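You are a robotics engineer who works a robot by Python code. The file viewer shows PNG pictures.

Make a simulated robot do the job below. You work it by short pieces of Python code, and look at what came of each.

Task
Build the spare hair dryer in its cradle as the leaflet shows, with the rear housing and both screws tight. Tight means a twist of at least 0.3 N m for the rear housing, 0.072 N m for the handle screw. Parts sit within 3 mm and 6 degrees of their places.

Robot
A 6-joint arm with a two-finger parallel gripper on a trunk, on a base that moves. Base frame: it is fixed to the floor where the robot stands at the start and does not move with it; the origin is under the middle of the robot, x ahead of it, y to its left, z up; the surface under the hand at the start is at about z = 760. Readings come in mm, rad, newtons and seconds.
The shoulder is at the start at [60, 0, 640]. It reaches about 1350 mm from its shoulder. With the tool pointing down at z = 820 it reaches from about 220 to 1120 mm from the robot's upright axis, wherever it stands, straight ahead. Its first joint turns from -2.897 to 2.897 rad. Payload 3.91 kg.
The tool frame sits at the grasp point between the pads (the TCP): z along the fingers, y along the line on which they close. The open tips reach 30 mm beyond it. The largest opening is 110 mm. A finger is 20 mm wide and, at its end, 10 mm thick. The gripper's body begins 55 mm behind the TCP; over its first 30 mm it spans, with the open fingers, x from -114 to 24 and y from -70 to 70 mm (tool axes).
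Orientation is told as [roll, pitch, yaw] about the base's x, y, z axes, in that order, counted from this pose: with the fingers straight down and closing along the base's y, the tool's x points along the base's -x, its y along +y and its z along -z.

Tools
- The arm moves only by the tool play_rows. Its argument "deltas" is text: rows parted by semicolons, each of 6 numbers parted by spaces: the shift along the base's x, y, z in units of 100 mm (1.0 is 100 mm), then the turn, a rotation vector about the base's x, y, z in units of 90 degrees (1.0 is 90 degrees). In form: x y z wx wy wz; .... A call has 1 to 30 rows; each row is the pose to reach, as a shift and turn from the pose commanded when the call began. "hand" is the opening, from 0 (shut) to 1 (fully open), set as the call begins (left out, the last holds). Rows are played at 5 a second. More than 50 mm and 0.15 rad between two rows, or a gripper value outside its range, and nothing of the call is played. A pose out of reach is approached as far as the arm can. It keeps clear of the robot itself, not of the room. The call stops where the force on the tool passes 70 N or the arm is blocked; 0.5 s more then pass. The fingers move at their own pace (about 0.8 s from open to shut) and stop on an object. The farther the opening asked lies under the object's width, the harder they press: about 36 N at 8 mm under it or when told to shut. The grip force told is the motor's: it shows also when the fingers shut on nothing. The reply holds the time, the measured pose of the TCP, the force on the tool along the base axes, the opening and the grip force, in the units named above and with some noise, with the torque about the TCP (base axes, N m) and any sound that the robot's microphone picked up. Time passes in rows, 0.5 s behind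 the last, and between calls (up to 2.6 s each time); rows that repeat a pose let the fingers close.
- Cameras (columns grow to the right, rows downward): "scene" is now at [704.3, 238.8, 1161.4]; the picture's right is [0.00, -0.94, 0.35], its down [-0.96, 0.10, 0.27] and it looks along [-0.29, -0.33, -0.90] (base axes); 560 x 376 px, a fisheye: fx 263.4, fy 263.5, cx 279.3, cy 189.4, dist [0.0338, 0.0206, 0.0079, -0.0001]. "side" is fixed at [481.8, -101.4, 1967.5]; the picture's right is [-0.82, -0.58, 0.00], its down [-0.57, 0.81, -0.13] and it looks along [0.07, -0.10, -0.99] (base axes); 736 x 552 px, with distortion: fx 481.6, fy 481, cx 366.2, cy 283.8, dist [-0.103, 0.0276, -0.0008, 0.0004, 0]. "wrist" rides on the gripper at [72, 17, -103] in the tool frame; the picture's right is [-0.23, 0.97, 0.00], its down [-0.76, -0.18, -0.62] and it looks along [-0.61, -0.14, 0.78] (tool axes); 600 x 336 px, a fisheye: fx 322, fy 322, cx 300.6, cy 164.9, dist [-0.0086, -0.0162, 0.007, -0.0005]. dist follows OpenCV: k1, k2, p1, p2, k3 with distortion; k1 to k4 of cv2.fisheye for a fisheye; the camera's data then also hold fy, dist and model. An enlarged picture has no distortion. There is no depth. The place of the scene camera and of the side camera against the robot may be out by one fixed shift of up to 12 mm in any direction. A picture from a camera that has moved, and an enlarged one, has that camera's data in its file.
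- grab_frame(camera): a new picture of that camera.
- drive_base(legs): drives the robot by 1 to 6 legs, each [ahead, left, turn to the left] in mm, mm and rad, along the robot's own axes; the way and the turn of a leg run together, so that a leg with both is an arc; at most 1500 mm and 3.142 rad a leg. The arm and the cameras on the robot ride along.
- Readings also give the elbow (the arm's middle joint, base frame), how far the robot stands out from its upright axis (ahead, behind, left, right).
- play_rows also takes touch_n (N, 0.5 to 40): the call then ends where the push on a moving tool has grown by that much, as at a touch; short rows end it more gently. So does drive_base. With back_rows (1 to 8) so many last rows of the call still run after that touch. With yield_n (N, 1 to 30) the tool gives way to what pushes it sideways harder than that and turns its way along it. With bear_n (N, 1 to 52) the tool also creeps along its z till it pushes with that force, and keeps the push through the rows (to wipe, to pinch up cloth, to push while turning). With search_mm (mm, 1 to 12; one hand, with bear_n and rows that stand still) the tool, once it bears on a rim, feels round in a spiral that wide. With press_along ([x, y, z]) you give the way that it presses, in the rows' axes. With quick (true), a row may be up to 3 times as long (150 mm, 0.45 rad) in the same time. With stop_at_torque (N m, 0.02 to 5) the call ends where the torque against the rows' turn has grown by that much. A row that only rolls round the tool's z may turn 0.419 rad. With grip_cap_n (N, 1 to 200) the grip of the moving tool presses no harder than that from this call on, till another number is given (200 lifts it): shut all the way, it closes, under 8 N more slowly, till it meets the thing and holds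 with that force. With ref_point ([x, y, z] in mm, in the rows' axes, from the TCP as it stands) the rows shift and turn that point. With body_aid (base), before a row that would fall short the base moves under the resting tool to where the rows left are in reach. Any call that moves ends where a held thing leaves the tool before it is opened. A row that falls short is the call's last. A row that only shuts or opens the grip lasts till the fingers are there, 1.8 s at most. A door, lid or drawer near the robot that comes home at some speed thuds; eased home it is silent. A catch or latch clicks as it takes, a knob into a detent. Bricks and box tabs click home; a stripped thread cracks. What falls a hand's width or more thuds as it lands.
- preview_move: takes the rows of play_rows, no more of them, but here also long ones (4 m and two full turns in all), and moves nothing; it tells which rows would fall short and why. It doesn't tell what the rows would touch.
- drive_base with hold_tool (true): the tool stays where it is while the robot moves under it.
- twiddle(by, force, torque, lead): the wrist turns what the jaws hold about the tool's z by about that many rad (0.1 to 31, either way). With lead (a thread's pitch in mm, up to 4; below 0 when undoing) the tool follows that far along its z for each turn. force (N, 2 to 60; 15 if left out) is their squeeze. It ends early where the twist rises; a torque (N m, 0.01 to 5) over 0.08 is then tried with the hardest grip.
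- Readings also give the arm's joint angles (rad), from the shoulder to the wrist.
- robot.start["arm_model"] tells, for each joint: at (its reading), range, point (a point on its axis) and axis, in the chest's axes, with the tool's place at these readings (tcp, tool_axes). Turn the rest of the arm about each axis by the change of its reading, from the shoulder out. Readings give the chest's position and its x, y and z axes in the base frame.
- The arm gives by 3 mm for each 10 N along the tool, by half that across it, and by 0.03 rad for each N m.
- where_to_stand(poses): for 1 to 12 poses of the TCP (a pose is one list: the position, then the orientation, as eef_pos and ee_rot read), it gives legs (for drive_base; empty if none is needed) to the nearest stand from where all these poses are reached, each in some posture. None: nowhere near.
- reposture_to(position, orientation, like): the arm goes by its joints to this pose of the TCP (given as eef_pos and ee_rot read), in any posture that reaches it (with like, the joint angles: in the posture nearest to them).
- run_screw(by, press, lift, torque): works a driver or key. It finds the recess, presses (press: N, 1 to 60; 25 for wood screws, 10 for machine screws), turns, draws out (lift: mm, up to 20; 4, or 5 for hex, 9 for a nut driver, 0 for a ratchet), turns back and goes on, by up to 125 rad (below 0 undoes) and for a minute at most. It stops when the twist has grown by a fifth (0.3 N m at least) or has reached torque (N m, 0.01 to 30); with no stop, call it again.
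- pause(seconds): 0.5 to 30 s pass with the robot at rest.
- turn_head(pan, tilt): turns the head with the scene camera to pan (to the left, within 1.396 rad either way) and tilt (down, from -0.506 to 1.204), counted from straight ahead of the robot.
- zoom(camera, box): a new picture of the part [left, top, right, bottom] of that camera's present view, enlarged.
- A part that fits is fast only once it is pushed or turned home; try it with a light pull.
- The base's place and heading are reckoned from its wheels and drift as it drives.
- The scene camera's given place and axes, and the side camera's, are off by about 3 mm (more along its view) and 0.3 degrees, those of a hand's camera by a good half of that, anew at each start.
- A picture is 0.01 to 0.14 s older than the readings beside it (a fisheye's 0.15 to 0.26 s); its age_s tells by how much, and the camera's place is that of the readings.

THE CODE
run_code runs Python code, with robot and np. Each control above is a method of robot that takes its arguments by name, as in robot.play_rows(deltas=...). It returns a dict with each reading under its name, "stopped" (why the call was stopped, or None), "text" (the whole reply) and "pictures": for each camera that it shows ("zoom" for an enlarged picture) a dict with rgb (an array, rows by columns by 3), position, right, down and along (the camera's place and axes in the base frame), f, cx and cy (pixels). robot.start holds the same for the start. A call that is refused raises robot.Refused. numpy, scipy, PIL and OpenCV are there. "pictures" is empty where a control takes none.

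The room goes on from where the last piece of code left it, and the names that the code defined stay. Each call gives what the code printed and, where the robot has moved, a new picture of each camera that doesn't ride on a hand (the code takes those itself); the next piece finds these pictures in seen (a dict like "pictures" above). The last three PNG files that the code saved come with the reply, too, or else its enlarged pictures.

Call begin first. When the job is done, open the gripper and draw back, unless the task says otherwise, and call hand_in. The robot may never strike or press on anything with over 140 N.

Request:
begin()

```text
The code runs in /workdir/runs/start0.
time_s: 0.0
eef_pos: [624.2, 275.3, 1129.9]
ee_rot: [0.0, -0.001, 0.0]
wrist_force: [0.2, 0.2, 0.4]
torque: [0.03, -0.01, 0.03]
grip_width: 109.8
gripper_force: 0.0
joint angles: [-0.454, 0.066, 0.0, 1.388, 0.0, 1.684, 0.454]
elbow: [139.3, 38.6, 1230.0]
robot x, y, heading: [0.8, 2.4, -0.0]
stands out: [743.0, 305.0, 345.0, 305.0]
chest position: [61.9, 1.3, 639.6]
chest axes: [[1.0, 0.0, -0.0031], [0.0, 1.0, -0.001], [0.0031, 0.001, 1.0]]
head pan, tilt: [-0.354, 0.293]
at 0 s; pictures: scene, side
```

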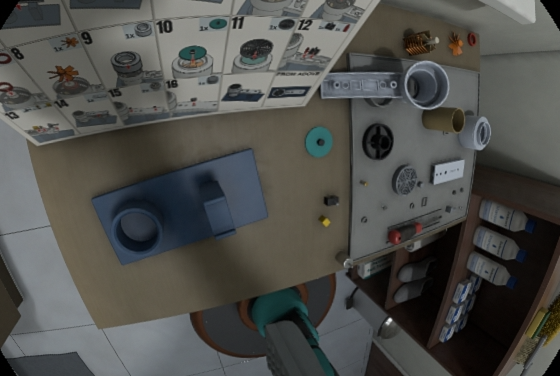

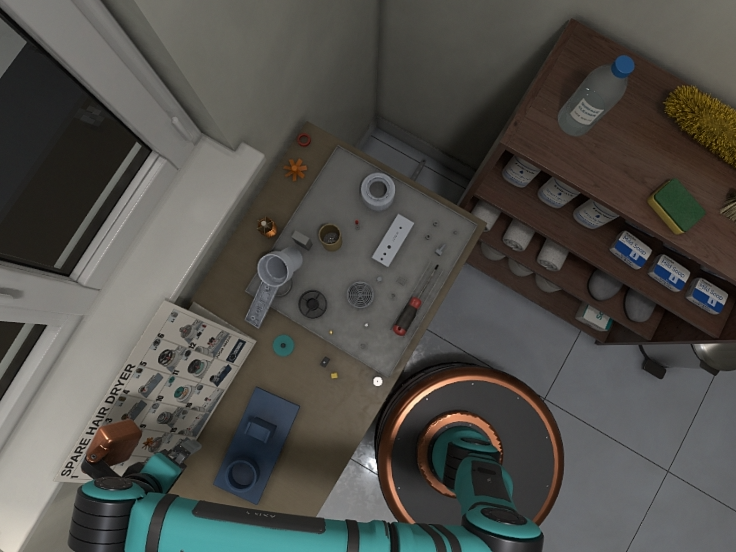

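```python
import json
print({k:v for k,v in robot.start.items() if k not in ('pictures','text')})
for k,p in robot.start['pictures'].items():
    print(k,{a:(b if a!='rgb' else b.shape) for a,b in p.items()})
r=robot.zoom(camera='side',box=[40,290,270,500])
print(r['text'])
r=robot.grab_frame(camera='wrist')
from PIL import Image
Image.fromarray(r['pictures']['wrist']['rgb']).save('w.png')
print({a:(b if a!='rgb' else b.shape) for a,b in r['pictures']['wrist'].items()})
r=robot.zoom(camera='side',box=[40,290,270,500])
Image.fromarray(r['pictures']['zoom']['rgb']).save('z.png')
print({a:(b if a!='rgb' else b.shape) for a,b in r['pictures']['zoom'].items()})
```

```text
{'stopped': None, 'time_s': 0.0, 'eef_pos': [624.2, 275.3, 1129.9], 'ee_rot': [0.0, -0.001, 0.0], 'wrist_force': [0.2, 0.2, 0.4], 'torque': [0.03, -0.01, 0.03], 'grip_width': 109.8, 'gripper_force': 0.0, 'joint angles': [-0.454, 0.066, 0.0, 1.388, 0.0, 1.684, 0.454], 'elbow': [139.3, 38.6, 1230.0], 'robot x, y, heading': [0.8, 2.4, -0.0], 'stands out': [743.0, 305.0, 345.0, 305.0], 'chest position': [61.9, 1.3, 639.6], 'chest axes': [[1.0, 0.0, -0.0031], [0.0, 1.0, -0.001], [0.0031, 0.001, 1.0]], 'head pan, tilt': [-0.354, 0.293], 'arm_model': {'at': [-0.45431, 0.0672, 0.0, 1.38789, -0.00052, 1.68389, 0.45448], 'range': [[-2.86234, 2.86234], [-1.46608, 2.05949], [0.0, 0.0], [0.03491, 2.56563], [-2.86234, 2.86234], [-2.00713, 2.00713], [-3.00197, 3.00197]], 'point': [[-1.5, -0.5, -149.3], [-2.0, -0.7, 0.7], [8.2, 4.4, 178.2], [73.4, 36.4, 589.3], [224.7, 110.3, 656.0], [556.7, 272.5, 700.2], [557.1, 272.6, 630.2]], 'axis': [[0.0031, 0.001, -1.0], [-0.4388, 0.8986, -0.0004], [0.0, 0.0, 0.0], [-0.4388, 0.8986, -0.0004], [0.8922, 0.4358, 0.1187], [-0.4388, 0.8986, -0.001], [0.0056, 0.0017, -1.0]], 'slides': [False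, False, False, False, False, False, False], 'tcp': [557.8, 272.8, 495.2], 'tool_axes': [[-1.0, 0.0002, -0.0056], [0.0002, 1.0, 0.0017], [0.0056, 0.0017, -1.0]]}}
scene {'position': array([ 704.3,  238.8, 1161.4]), 'right': array([ 0.    , -0.9378,  0.3472]), 'down': array([-0.9572,  0.1005,  0.2715]), 'along': array([-0.2895, -0.3323, -0.8976]), 'f': 263.4, 'cx': 279.3, 'cy': 189.4, 'fy': 263.5, 'dist': array([ 0.0338,  0.0206,  0.0079, -0.0001]), 'model': 'fisheye', 'age_s': 0.204, 'rgb': (376, 560, 3)}
wrist {'position': array([ 550.9,  292.3, 1232.9]), 'right': array([ 0.2276,  0.9737, -0.0024]), 'down': array([ 0.762 , -0.1766,  0.623 ]), 'along': array([ 0.6062, -0.1436, -0.7822]), 'f': 322.0, 'cx': 300.6, 'cy': 164.9, 'fy': 322.0, 'dist': array([-0.0086, -0.0162,  0.007 , -0.0005]), 'model': 'fisheye', 'age_s': 0.235, 'rgb': (336, 600, 3)}
side {'position': array([ 481.8, -101.4, 1967.5]), 'right': array([-0.8153, -0.5791,  0.    ]), 'down': array([-0.5743,  0.8085, -0.1288]), 'along': array([ 0.0746, -0.105 , -0.9917]), 'f': 481.6, 'cx': 366.2, 'cy': 283.8, 'fy': 481.0, 'dist': array([-0.103 ,  0.0276, -0.0008,  0.0004,  0.    ]), 'model': 'radial', 'age_s': 0.075, 'rgb': (552, 736, 3)}
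2.44 times; it has an f, cx and cy of its own
{'position': array([ 550.9,  292.3, 1232.9]), 'right': array([ 0.2276,  0.9737, -0.0024]), 'down': array([ 0.762 , -0.1766,  0.623 ]), 'along': array([ 0.6062, -0.1436, -0.7822]), 'f': 322.0, 'cx': 300.6, 'cy': 164.9, 'fy': 322.0, 'dist': array([-0.0086, -0.0162,  0.007 , -0.0005]), 'model': 'fisheye', 'age_s': 0.235, 'rgb': (336, 600, 3)}
{'position': array([ 481.8, -101.4, 1967.5]), 'right': array([-0.8153, -0.5791,  0.    ]), 'down': array([-0.5743,  0.8085, -0.1288]), 'along': array([ 0.0746, -0.105 , -0.9917]), 'f': 1177.3, 'cx': 911.8, 'cy': -15.3, 'age_s': 0.075, 'rgb': (550, 736, 3)}
at 0 s; pictures: w.png, z.png
```

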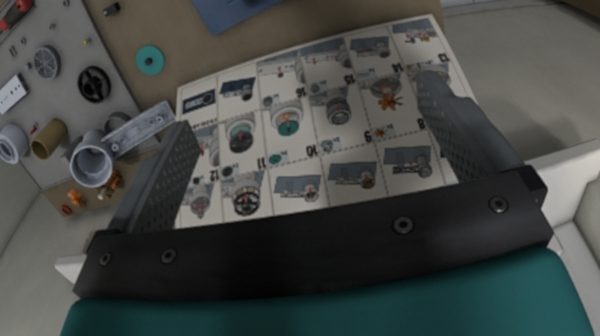

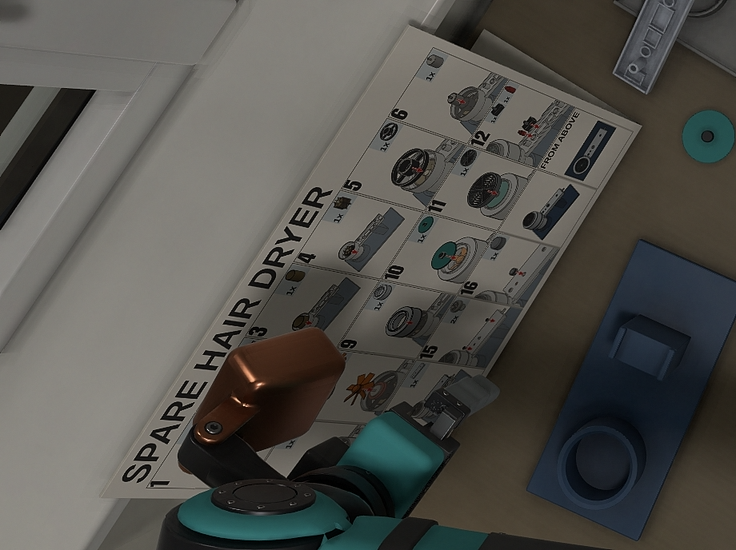

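```python
import cv2, time
from scipy.spatial.transform import Rotation as Rot
from PIL import Image, ImageDraw
def save(p,name,scale=1,gamma=1.0):
    a=p['rgb'] if isinstance(p,dict) else p
    if gamma!=1.0: a=(255*(a/255.)**gamma).astype(np.uint8)
    im=Image.fromarray(a)
    if scale!=1: im=im.resize((int(im.width*scale),int(im.height*scale)),Image.LANCZOS)
    im.save(name)
def Z(cam,box,name=None,gamma=1.0,scale=1):
    r=robot.zoom(camera=cam,box=[int(b) for b in box]); p=r['pictures']['zoom']
    if name: save(p,name,scale,gamma)
    return p
def ray(p,u,v):
    x=(u-p['cx'])/p['f']; y=(v-p['cy'])/p.get('fy',p['f'])
    m=p.get('model')
    if m=='fisheye':
        K=np.eye(3); o=cv2.fisheye.undistortPoints(np.array([[[x,y]]],float),K,np.array(p['dist'],float)); x,y=o[0,0]
    elif m=='radial':
        o=cv2.undistortPoints(np.array([[[x,y]]],float),np.eye(3),np.array(p['dist'],float)); x,y=o[0,0]
    d=x*np.array(p['right'])+y*np.array(p['down'])+np.array(p['along'])
    return np.array(p['position'],float),d/np.linalg.norm(d)
def onz(p,u,v,z):
    o,d=ray(p,u,v); return o+d*(z-o[2])/d[2]
def proj(p,P):
    P=np.atleast_2d(np.array(P,float))-np.array(p['position'])
    x=P@p['right']; y=P@p['down']; z=P@p['along']
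    m=p.get('model')
    if m=='fisheye':
        r=np.hypot(x,y); th=np.arctan2(r,z); k=p['dist']
        td=th*(1+k[0]*th**2+k[1]*th**4+k[2]*th**6+k[3]*th**8); s=td/np.maximum(r,1e-9); a=x*s;b=y*s
    elif m=='radial':
        a=x/z;b=y/z;k=p['dist'];r2=a*a+b*b;s=1+k[0]*r2+k[1]*r2**2+k[4]*r2**3
        a,b=a*s+2*k[2]*a*b+k[3]*(r2+2*a*a), b*s+k[2]*(r2+2*b*b)+2*k[3]*a*b
    else: a=x/z;b=y/z
    o=np.c_[p['cx']+p['f']*a,p['cy']+p.get('fy',p['f'])*b]
    return o[0] if len(o)==1 else o
def tri(obs):
    A=np.zeros((3,3));b=np.zeros(3);rs=[]
    for p,u,v in obs:
        o,d=ray(p,u,v);M=np.eye(3)-np.outer(d,d);A+=M;b+=M@o;rs.append((o,M))
    X=np.linalg.solve(A,b)
    return X,[round(float(np.linalg.norm(M@(X-o))),2) for o,M in rs]
np.set_printoptions(precision=2,suppress=True,linewidth=150)
zA=Z('side',[240,120,400,240],'a.png',0.8)
zB=Z('side',[330,190,490,310],'b.png',0.8)
zC=Z('side',[240,230,400,350],'c.png',0.8)
```

```text
at 0 s; pictures: a.png, b.png, c.png
```

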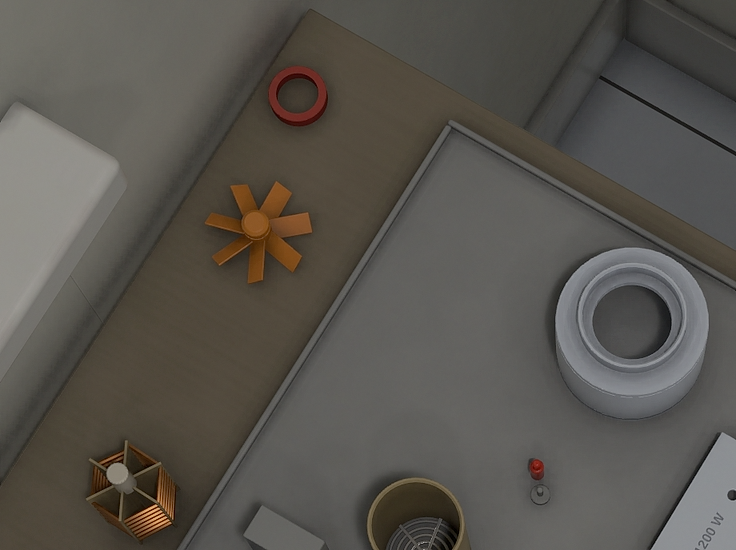

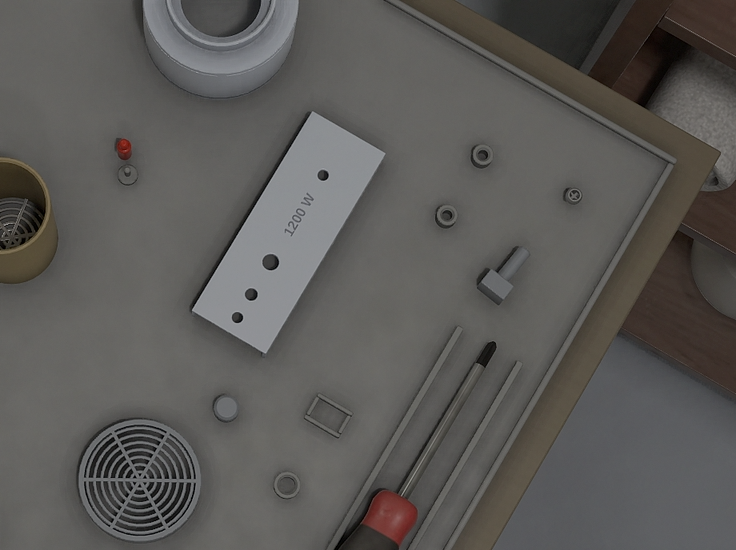

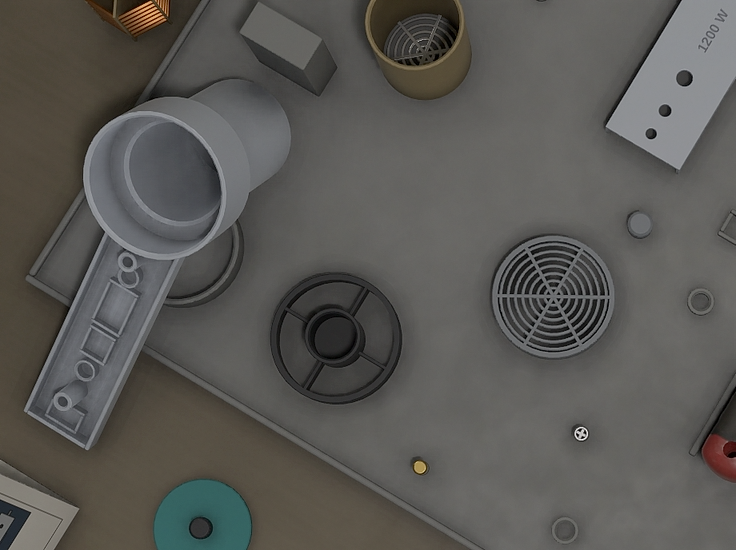

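```python
R0=np.diag([-1.,1,-1])
def Rtool(e): return Rot.from_euler('xyz',e).as_matrix()@R0
last={}
def upd(r):
    global last
    last=r; return r
def brief(r):
    print('t',r.get('time_s'),'pos',r.get('eef_pos'),'rot',r.get('ee_rot'),'F',r.get('wrist_force'),'T',r.get('torque'),'w',r.get('grip_width'),'gf',r.get('gripper_force'),'stop',r.get('stopped'))
r=robot.play_rows(deltas=';'.join(f'{-0.4*i} 0 {0.1*i} 0 0 0' for i in range(1,6)))
print(r['text']); print(r.keys())
```

```text
time_s: 2.3
eef_pos: [424.0, 274.6, 1180.8]
ee_rot: [-0.002, 0.001, 0.0]
wrist_force: [0.3, -0.1, 0.6]
torque: [0.04, 0.0, -0.03]
grip_width: 109.8
gripper_force: 0.2
joint angles: [-0.648, -0.199, 0.0, 1.566, 0.0, 1.775, 0.648]
elbow: [3.3, -43.7, 1229.5]
joints allow a turn about the tool's z of: [2.094, -3.491]
robot x, y, heading: [0.8, 2.4, -0.0]
stands out: [542.0, 305.0, 345.0, 305.0]
chest position: [60.9, 0.3, 639.2]
chest axes: [[1.0, 0.0, -0.0017], [0.0, 1.0, -0.0006], [0.0017, 0.0006, 1.0]]
head pan, tilt: [-0.354, 0.293]
dict_keys(['stopped', 'text', 'time_s', 'eef_pos', 'ee_rot', 'wrist_force', 'torque', 'grip_width', 'gripper_force', 'joint angles', 'elbow', "joints allow a turn about the tool's z of", 'robot x, y, heading', 'stands out', 'chest position', 'chest axes', 'head pan, tilt', 'pictures'])
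at 2 s; pictures: scene, side
```

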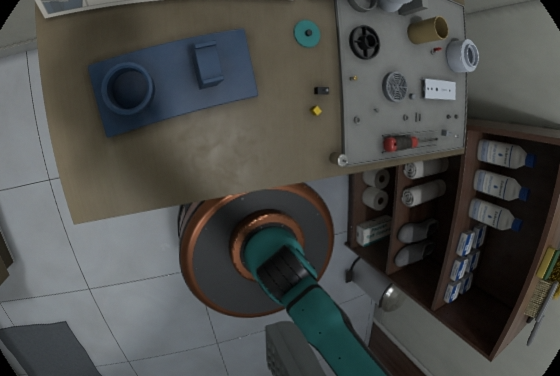

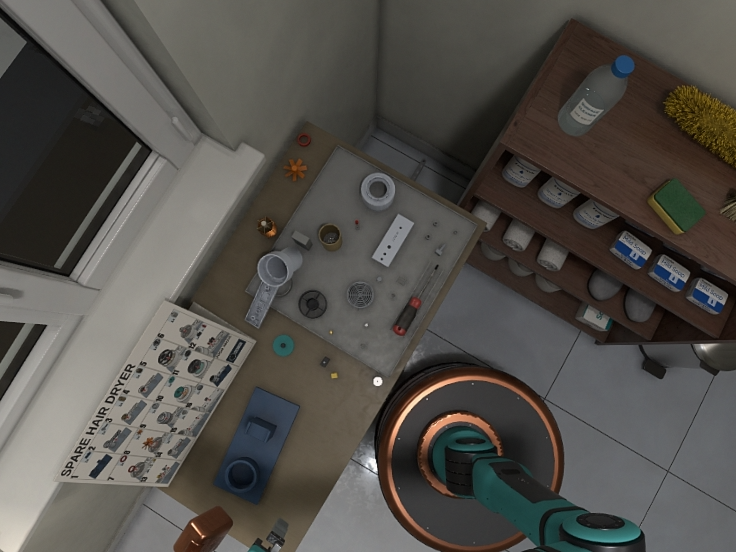

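```python
print({a:(b if a!='rgb' else b.shape) for a,b in seen['scene'].items()})
def G(cam,name=None,scale=1,gamma=1.0):
    p=robot.grab_frame(camera=cam)['pictures'][cam]
    if name: save(p,name,scale,gamma)
    return p
w=G('wrist','w.png',1.5)
z=Z('side',[50,290,270,500],'z.png',0.8)
```

```text
{'position': array([ 503.6,  238.5, 1212.2]), 'right': array([ 0.  , -0.94,  0.35]), 'down': array([-0.96,  0.1 ,  0.27]), 'along': array([-0.29, -0.33, -0.9 ]), 'f': 263.4, 'cx': 279.3, 'cy': 189.4, 'fy': 263.5, 'dist': array([ 0.03,  0.02,  0.01, -0.  ]), 'model': 'fisheye', 'age_s': 0.203, 'rgb': (376, 560, 3)}
at 2 s; pictures: w.png, z.png
```

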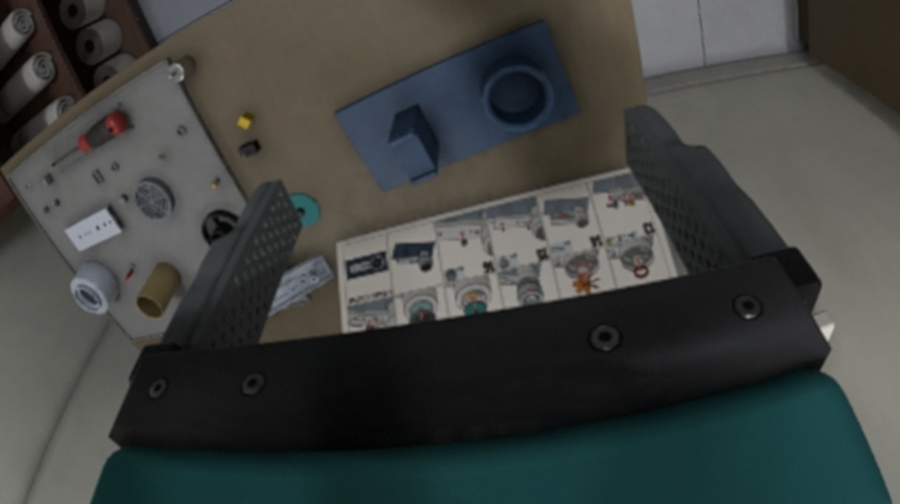

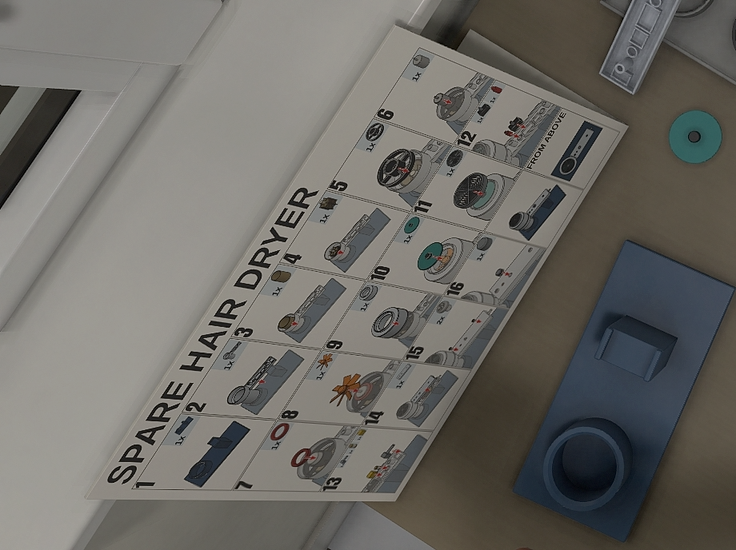

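```python
r=robot.turn_head(pan=0.0,tilt=-0.5)
print(r['text'])
s=G('scene','s.png',1.5)
print({a:(b if a!='rgb' else b.shape) for a,b in s.items()})
```

```text
time_s: 3.8
eef_pos: [424.2, 274.7, 1180.7]
ee_rot: [-0.002, 0.001, 0.0]
wrist_force: [-0.7, -0.5, -0.5]
torque: [0.0, 0.01, 0.0]
grip_width: 109.8
gripper_force: 0.0
joint angles: [-0.648, -0.199, 0.0, 1.566, 0.0, 1.777, 0.648]
elbow: [2.4, -42.2, 1228.5]
robot x, y, heading: [0.8, 2.4, -0.0]
stands out: [587.0, 305.0, 345.0, 305.0]
chest position: [60.9, 0.3, 639.2]
chest axes: [[1.0, 0.0, -0.0018], [0.0, 1.0, -0.0006], [0.0018, 0.0006, 1.0]]
head pan, tilt: [0.0, -0.497]
{'position': array([ 580. ,  275. , 1232.5]), 'right': array([-0., -1.,  0.]), 'down': array([-0.88, -0.  , -0.48]), 'along': array([ 0.48, -0.  , -0.88]), 'f': 263.4, 'cx': 279.3, 'cy': 189.4, 'fy': 263.5, 'dist': array([ 0.03,  0.02,  0.01, -0.  ]), 'model': 'fisheye', 'age_s': 0.199, 'rgb': (376, 560, 3)}
at 4 s; pictures: scene, side, s.png
```

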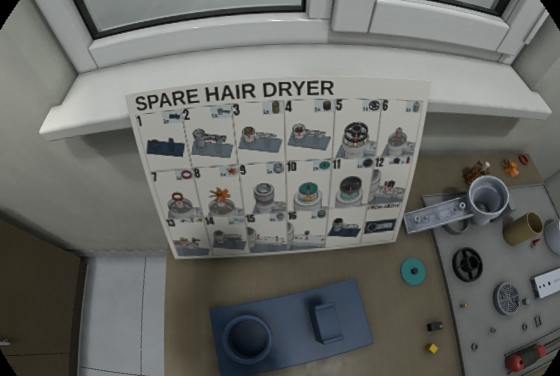

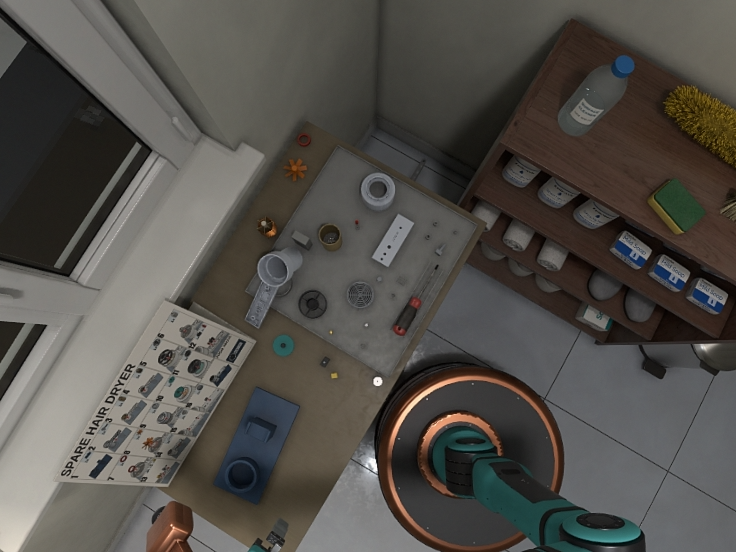

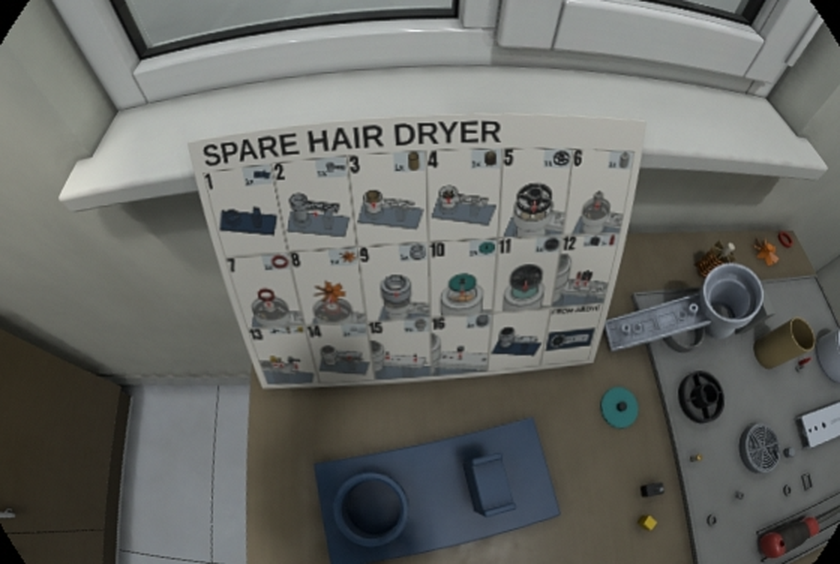

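```python
sd=seen['side']
for nm,a,b in [('TL',(125,95),(55,481)),('TR',(430,81),(165,298)),('BL',(175,259),(169,486)),('BR',(396,241),(256,341))]:
    print(nm,tri([(s,*a),(sd,*b)]))
Z('scene',[130,95,240,170],'a.png',0.9,1.6)
Z('scene',[228,92,338,167],'b.png',0.9,1.6)
Z('scene',[325,92,435,167],'c.png',0.9,1.6)
```

```text
TL (array([ 823.04,  471.43, 1035.41]), [0.13, 0.13])
TR (array([ 867.78,   57.71, 1022.16]), [2.46, 2.46])
BL (array([675.47, 455.5 , 792.39]), [3.94, 3.94])
BR (array([715.16,  48.46, 767.58]), [2.56, 2.56])
at 4 s; pictures: a.png, b.png, c.png
```

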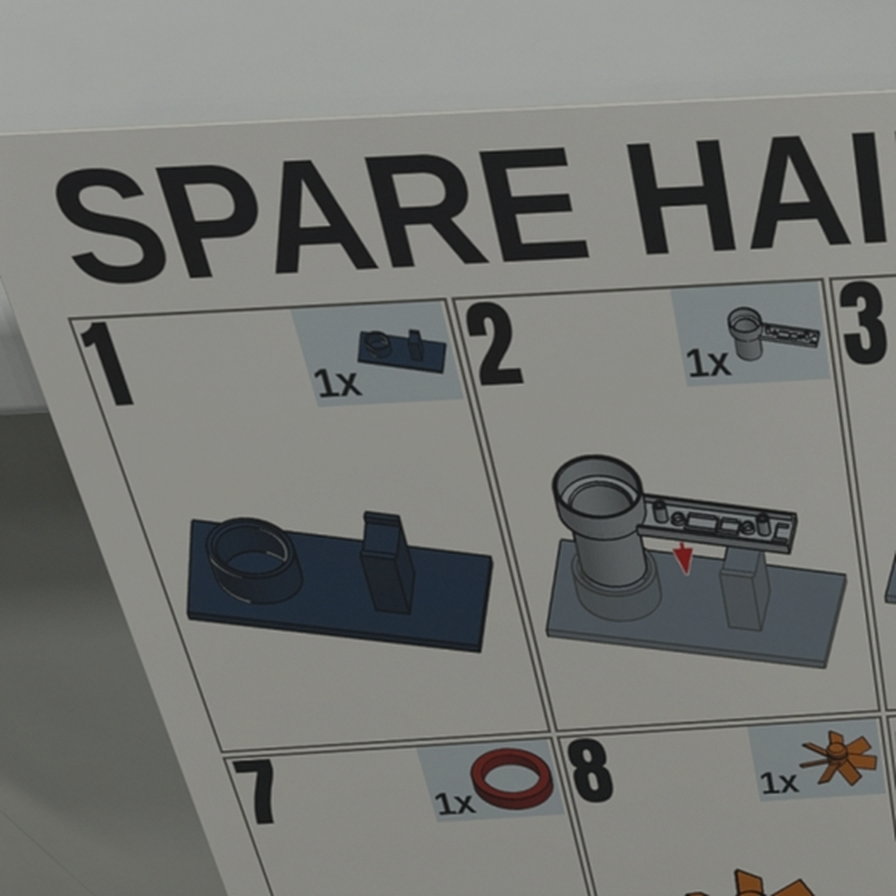

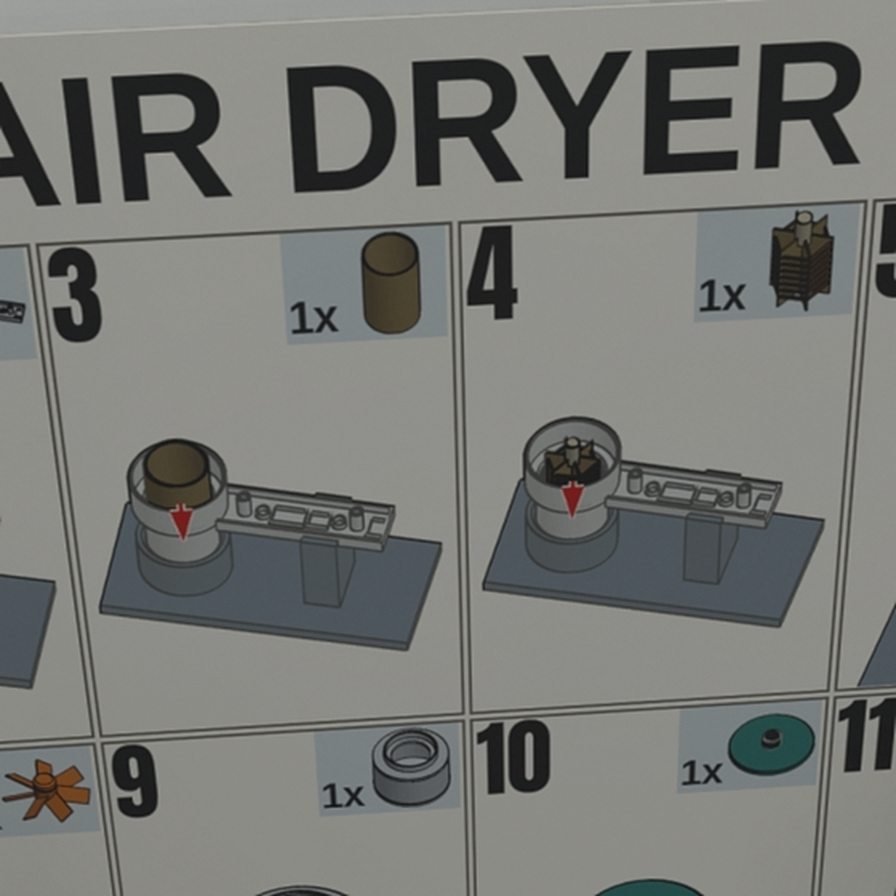

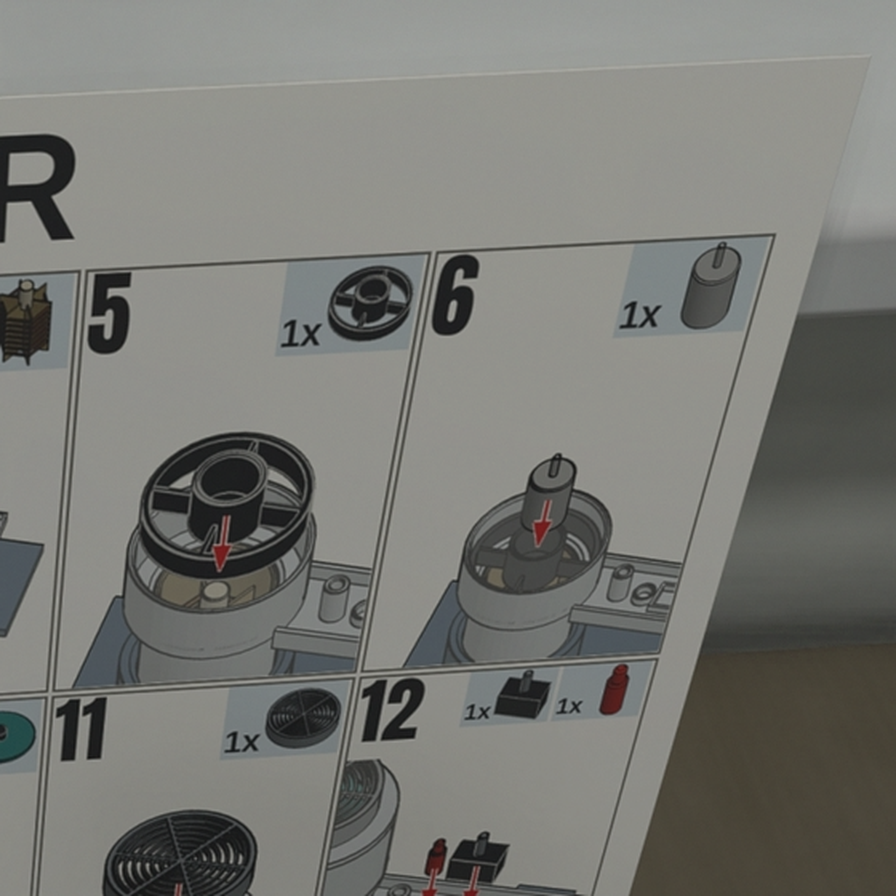

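```python
Z('scene',[148,150,243,235],'a.png',0.8,1.7)
Z('scene',[235,145,330,230],'b.png',0.8,1.7)
Z('scene',[325,140,420,225],'c.png',0.8,1.7)
```

```text
at 4 s; pictures: a.png, b.png, c.png
```

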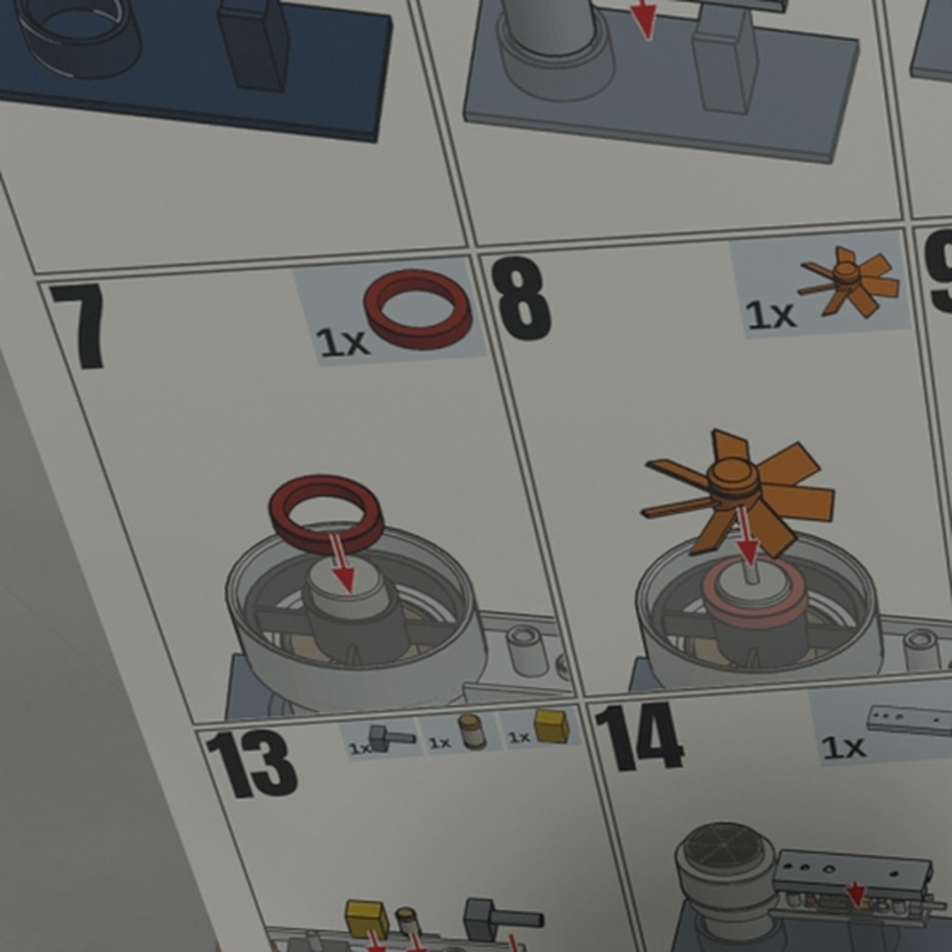

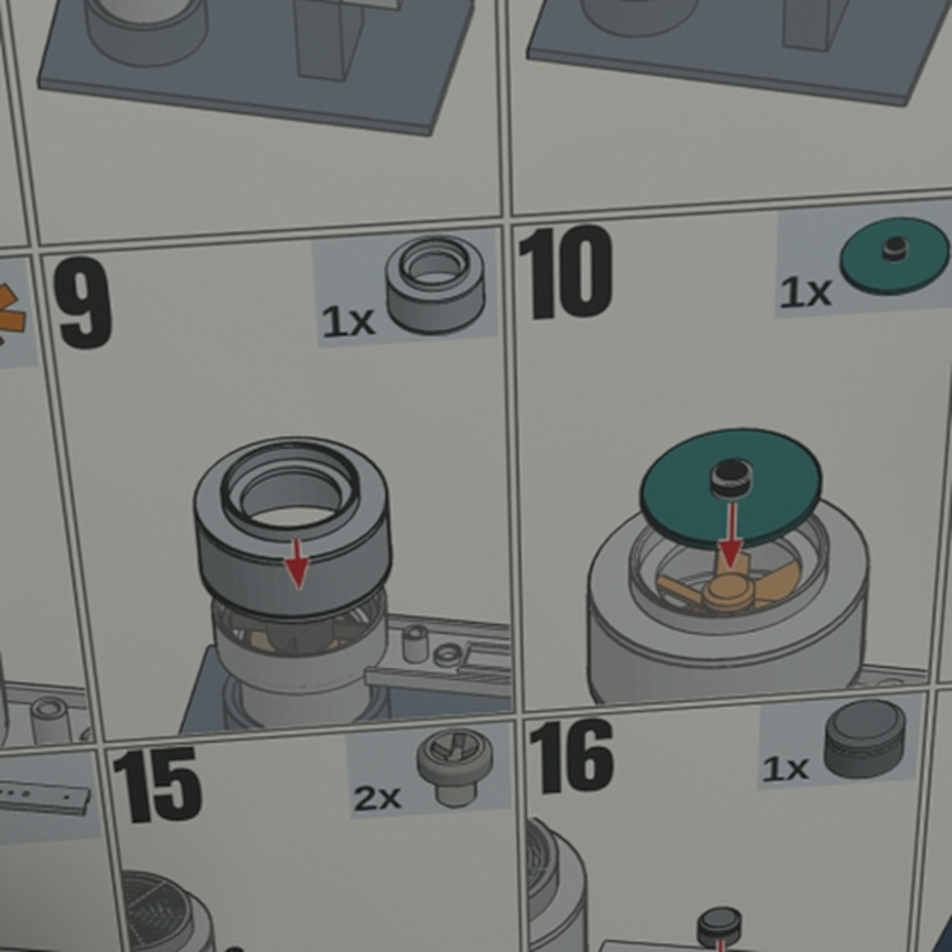

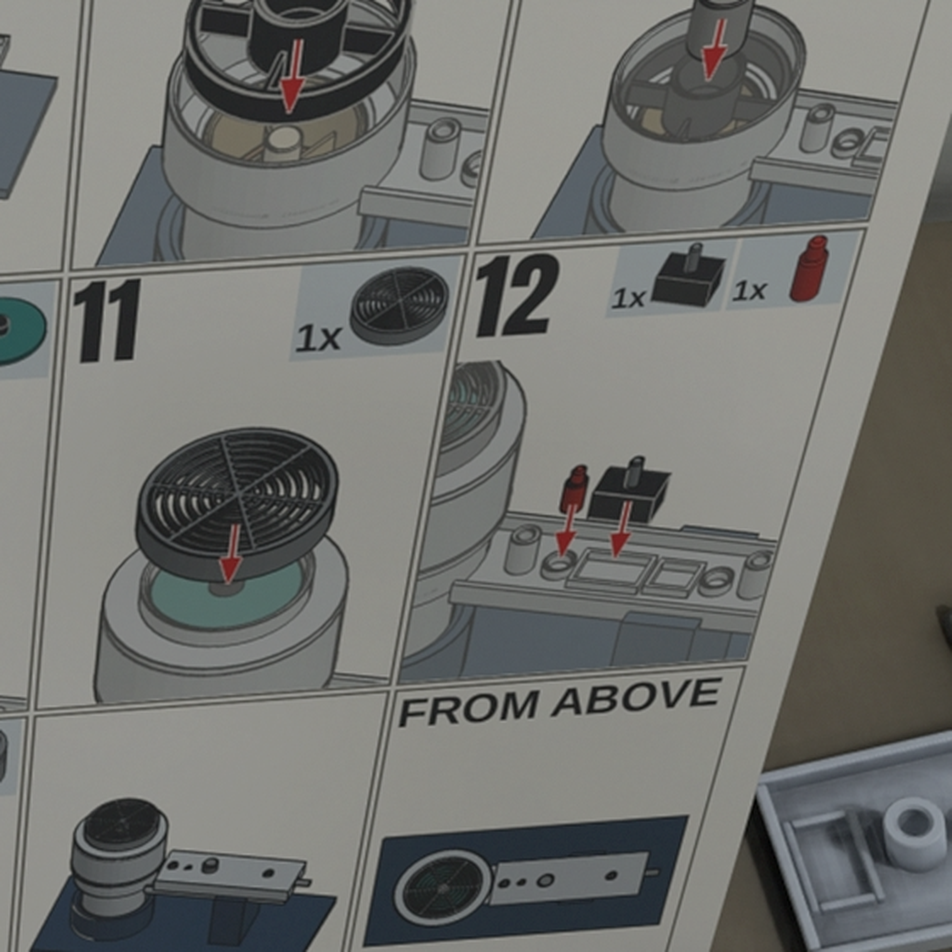

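```python
Z('scene',[160,195,250,270],'a.png',0.8,1.7)
Z('scene',[240,195,330,270],'b.png',0.8,1.7)
Z('scene',[320,185,410,260],'c.png',0.8,1.7)
```

```text
at 4 s; pictures: a.png, b.png, c.png
```

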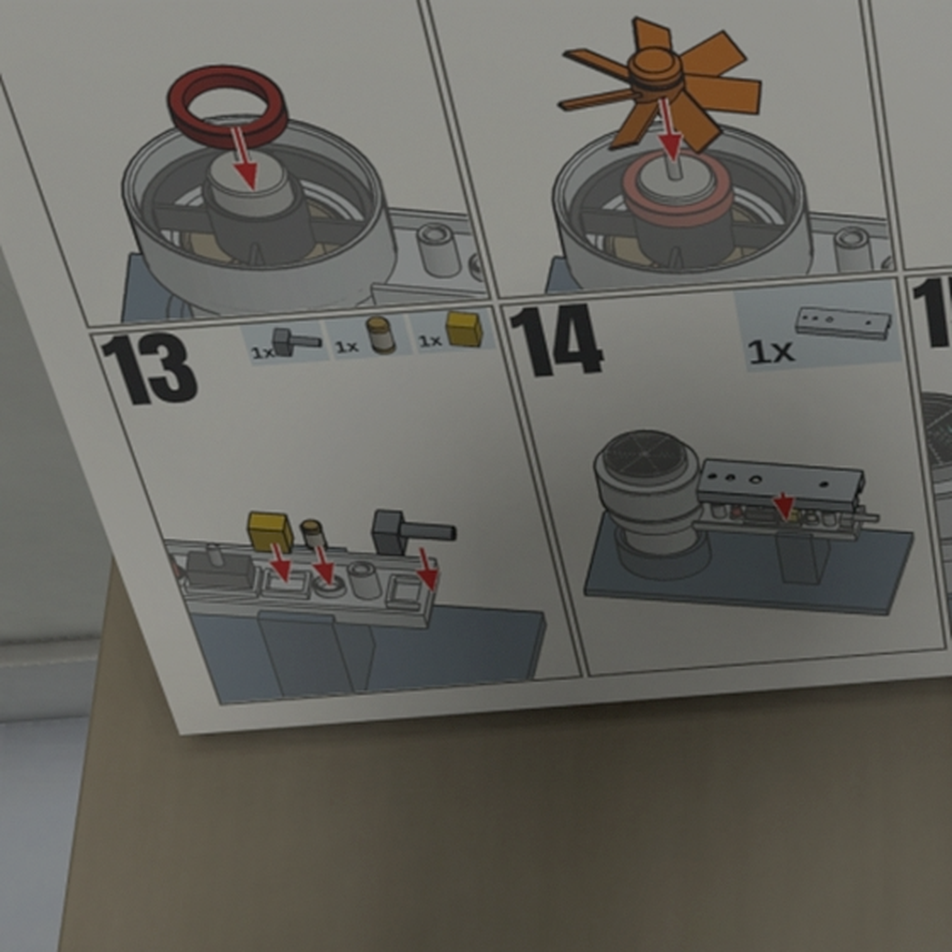

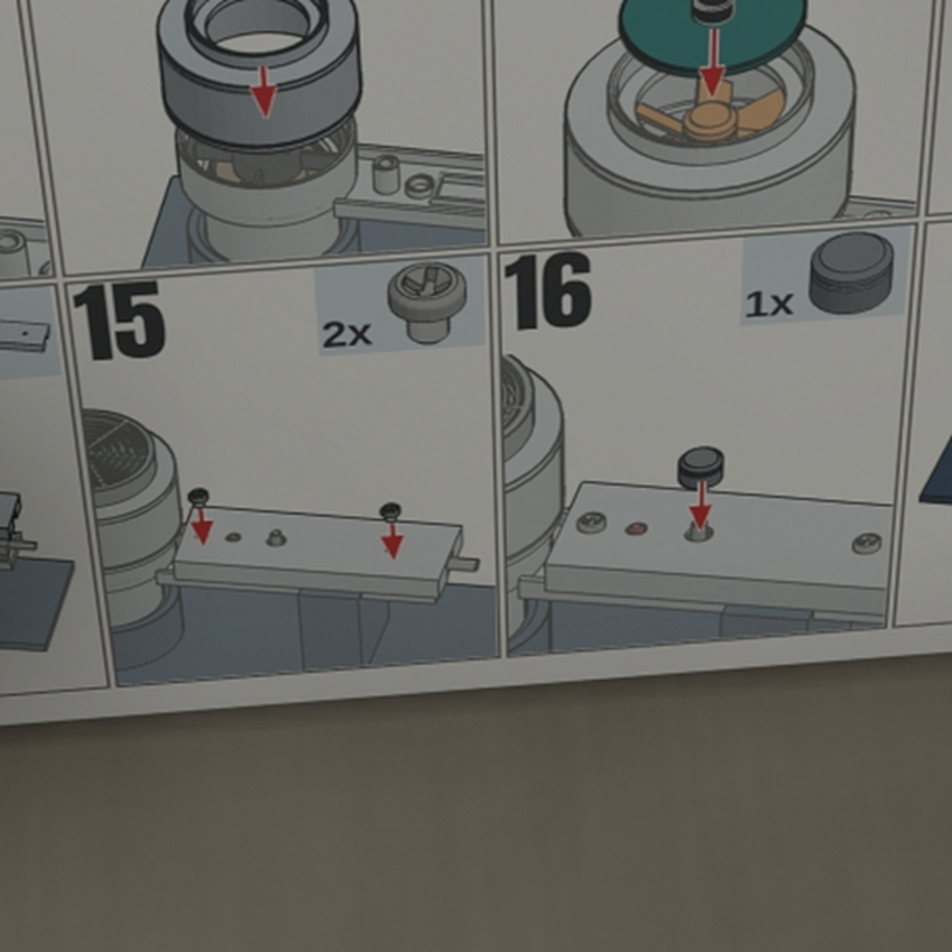

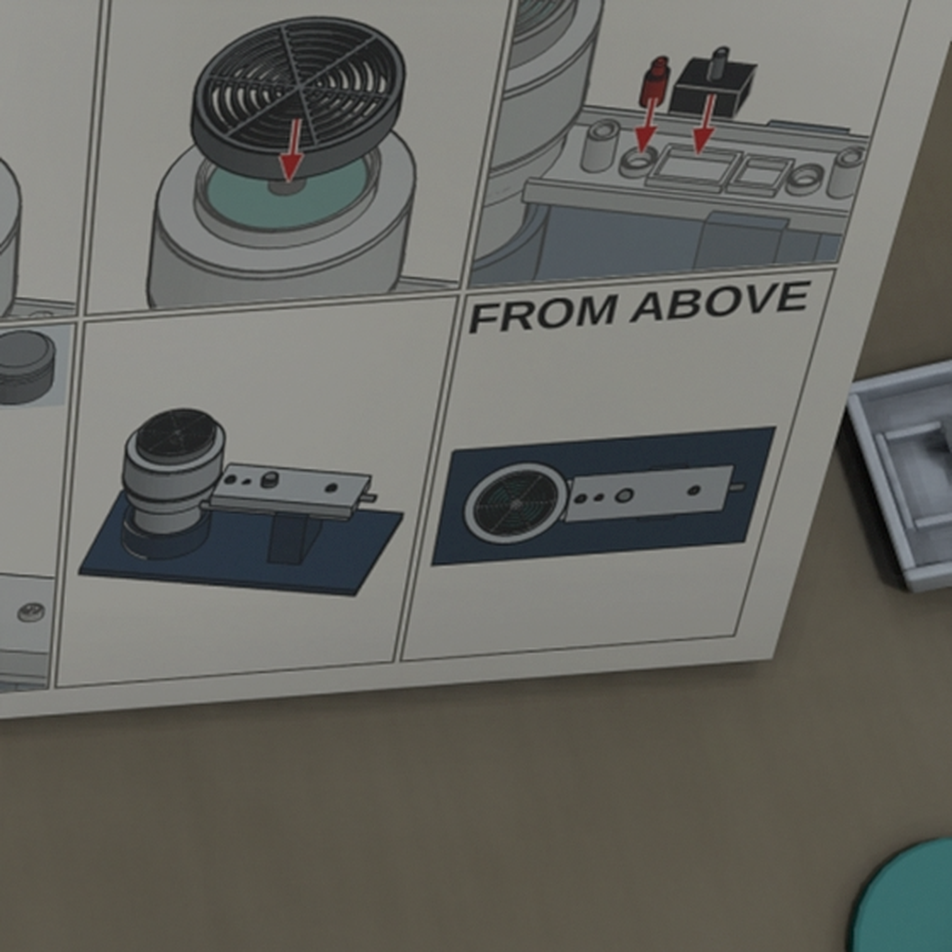

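```python
last=r
def cur():
    return np.array(last['eef_pos'],float),Rtool(last['ee_rot'])
def extra(r):
    std=('time_s','eef_pos','ee_rot','wrist_force','torque:','grip_width','gripper_force','joint angles','elbow','joints allow','robot x','stands out','chest ','head pan')
    return [l for l in r['text'].split('\n') if l.strip() and not l.startswith(std)]
def brief(r=None):
    r=r or last
    print('t',r.get('time_s'),'pos',r.get('eef_pos'),'rot',r.get('ee_rot'),'F',r.get('wrist_force'),'T',r.get('torque'),'w',r.get('grip_width'),'gf',r.get('gripper_force'),'stop',r.get('stopped'),extra(r))
def rows2s(rows):
    return ';'.join(' '.join(f'{v:.5f}' for v in list(np.array(x[:3])/100)+list(np.array(x[3:6])/(np.pi/2))) for x in rows)
def play(rows,q=False,**kw):
    r=upd(robot.play_rows(deltas=rows2s(rows),**kw))
    if not q or r['stopped']: brief(r)
    return r
def rel(d=(0,0,0),w=(0,0,0),step=35,astep=0.12,hold=0,q=False,ease=True,**kw):
    d=np.array(d,float);w=np.array(w,float)
    n=max(np.linalg.norm(d)/step,np.linalg.norm(w)/astep,1e-9)
    if ease and n>2:
        N=int(np.ceil(n))+2
        inc=np.ones(N);inc[0]=inc[-1]=0.3;inc[1]=min(inc[1],0.7);inc[-2]=min(inc[-2],0.7)
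        fr=np.cumsum(inc)/inc.sum()
    else:
        N=max(1,int(np.ceil(n)));fr=np.arange(1,N+1)/N
    fr=list(fr)+[1.0]*hold
    f0=0
    while fr:
        ch=fr[:30];fr=fr[30:]
        r=play([np.r_[d*(f-f0),w*(f-f0)] for f in ch],q=q or bool(fr),**kw);f0=ch[-1]
        if r['stopped']: break
    return r
def Rz(a): return Rot.from_euler('z',a).as_matrix()
def Ryaw(a): return Rz(a)@R0
def move(pos=None,yaw=None,R=None,fine=0,q=False,**kw):
    p,Rc=cur()
    pos=p if pos is None else np.array([p[i] if pos[i] is None else pos[i] for i in range(3)],float)
    if yaw is not None: R=Ryaw(yaw)
    w=np.zeros(3) if R is None else Rot.from_matrix(R@Rc.T).as_rotvec()
    r=rel(pos-p,w,q=q or fine>0,**kw)
    for i in range(fine):
        if r['stopped']: break
        p,Rc=cur(); w=np.zeros(3) if R is None else Rot.from_matrix(R@Rc.T).as_rotvec()
        if np.linalg.norm(pos-p)<0.25 and np.linalg.norm(w)<0.0025: break
        r=rel(pos-p,w,q=True,hold=1)
    if fine and not q: brief(r)
    return r
def head(pan,tilt):
    r=upd(robot.turn_head(pan=pan,tilt=tilt)); print('head',r['head pan, tilt'],r['stopped'],extra(r)); return r
head(0,0.0)
move([400,-150,1100],yaw=0,fine=1)
s=G('scene','s.png',1.6); print(s['position'],s['along'])
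```

```text
head [0.0, 0.002] None []
t 9.7 pos [400.5, -149.9, 1099.3] rot [0.0, 0.001, 0.0] F [0.5, -0.1, -0.1] T [0.0, 0.02, -0.01] w 109.8 gf 0.0 stop None []
[ 510.6 -149.6 1127.7] [-0.  0. -1.]
at 10 s; pictures: scene, side, s.png
```

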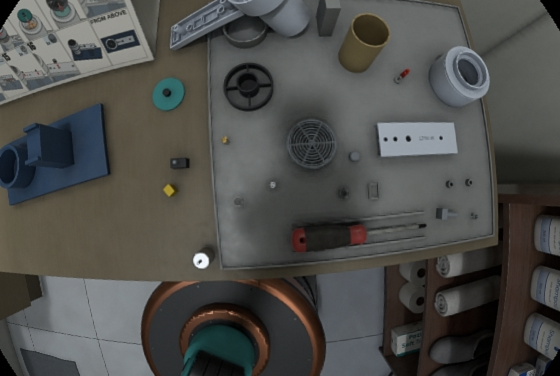

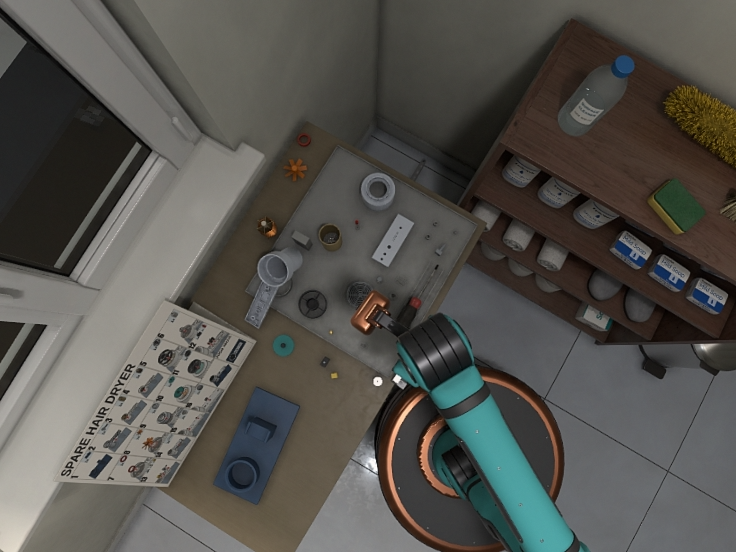

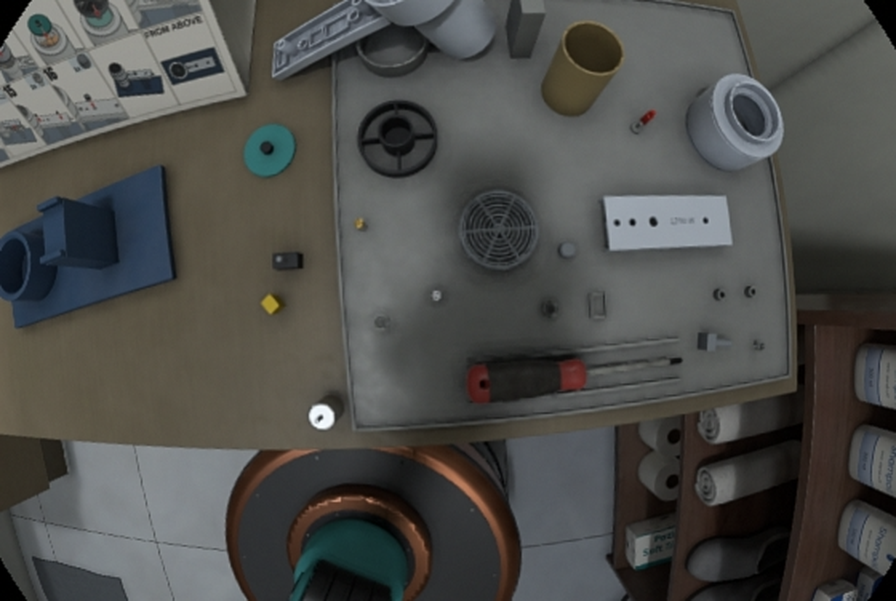

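```python
s_top=s
Z('scene',[150,120,300,270],'a.png',0.8,1.7)
Z('scene',[280,115,410,245],'b.png',0.8,1.7)
Z('scene',[385,130,495,240],'c.png',0.8,1.7)
```

```text
at 10 s; pictures: a.png, b.png, c.png
```

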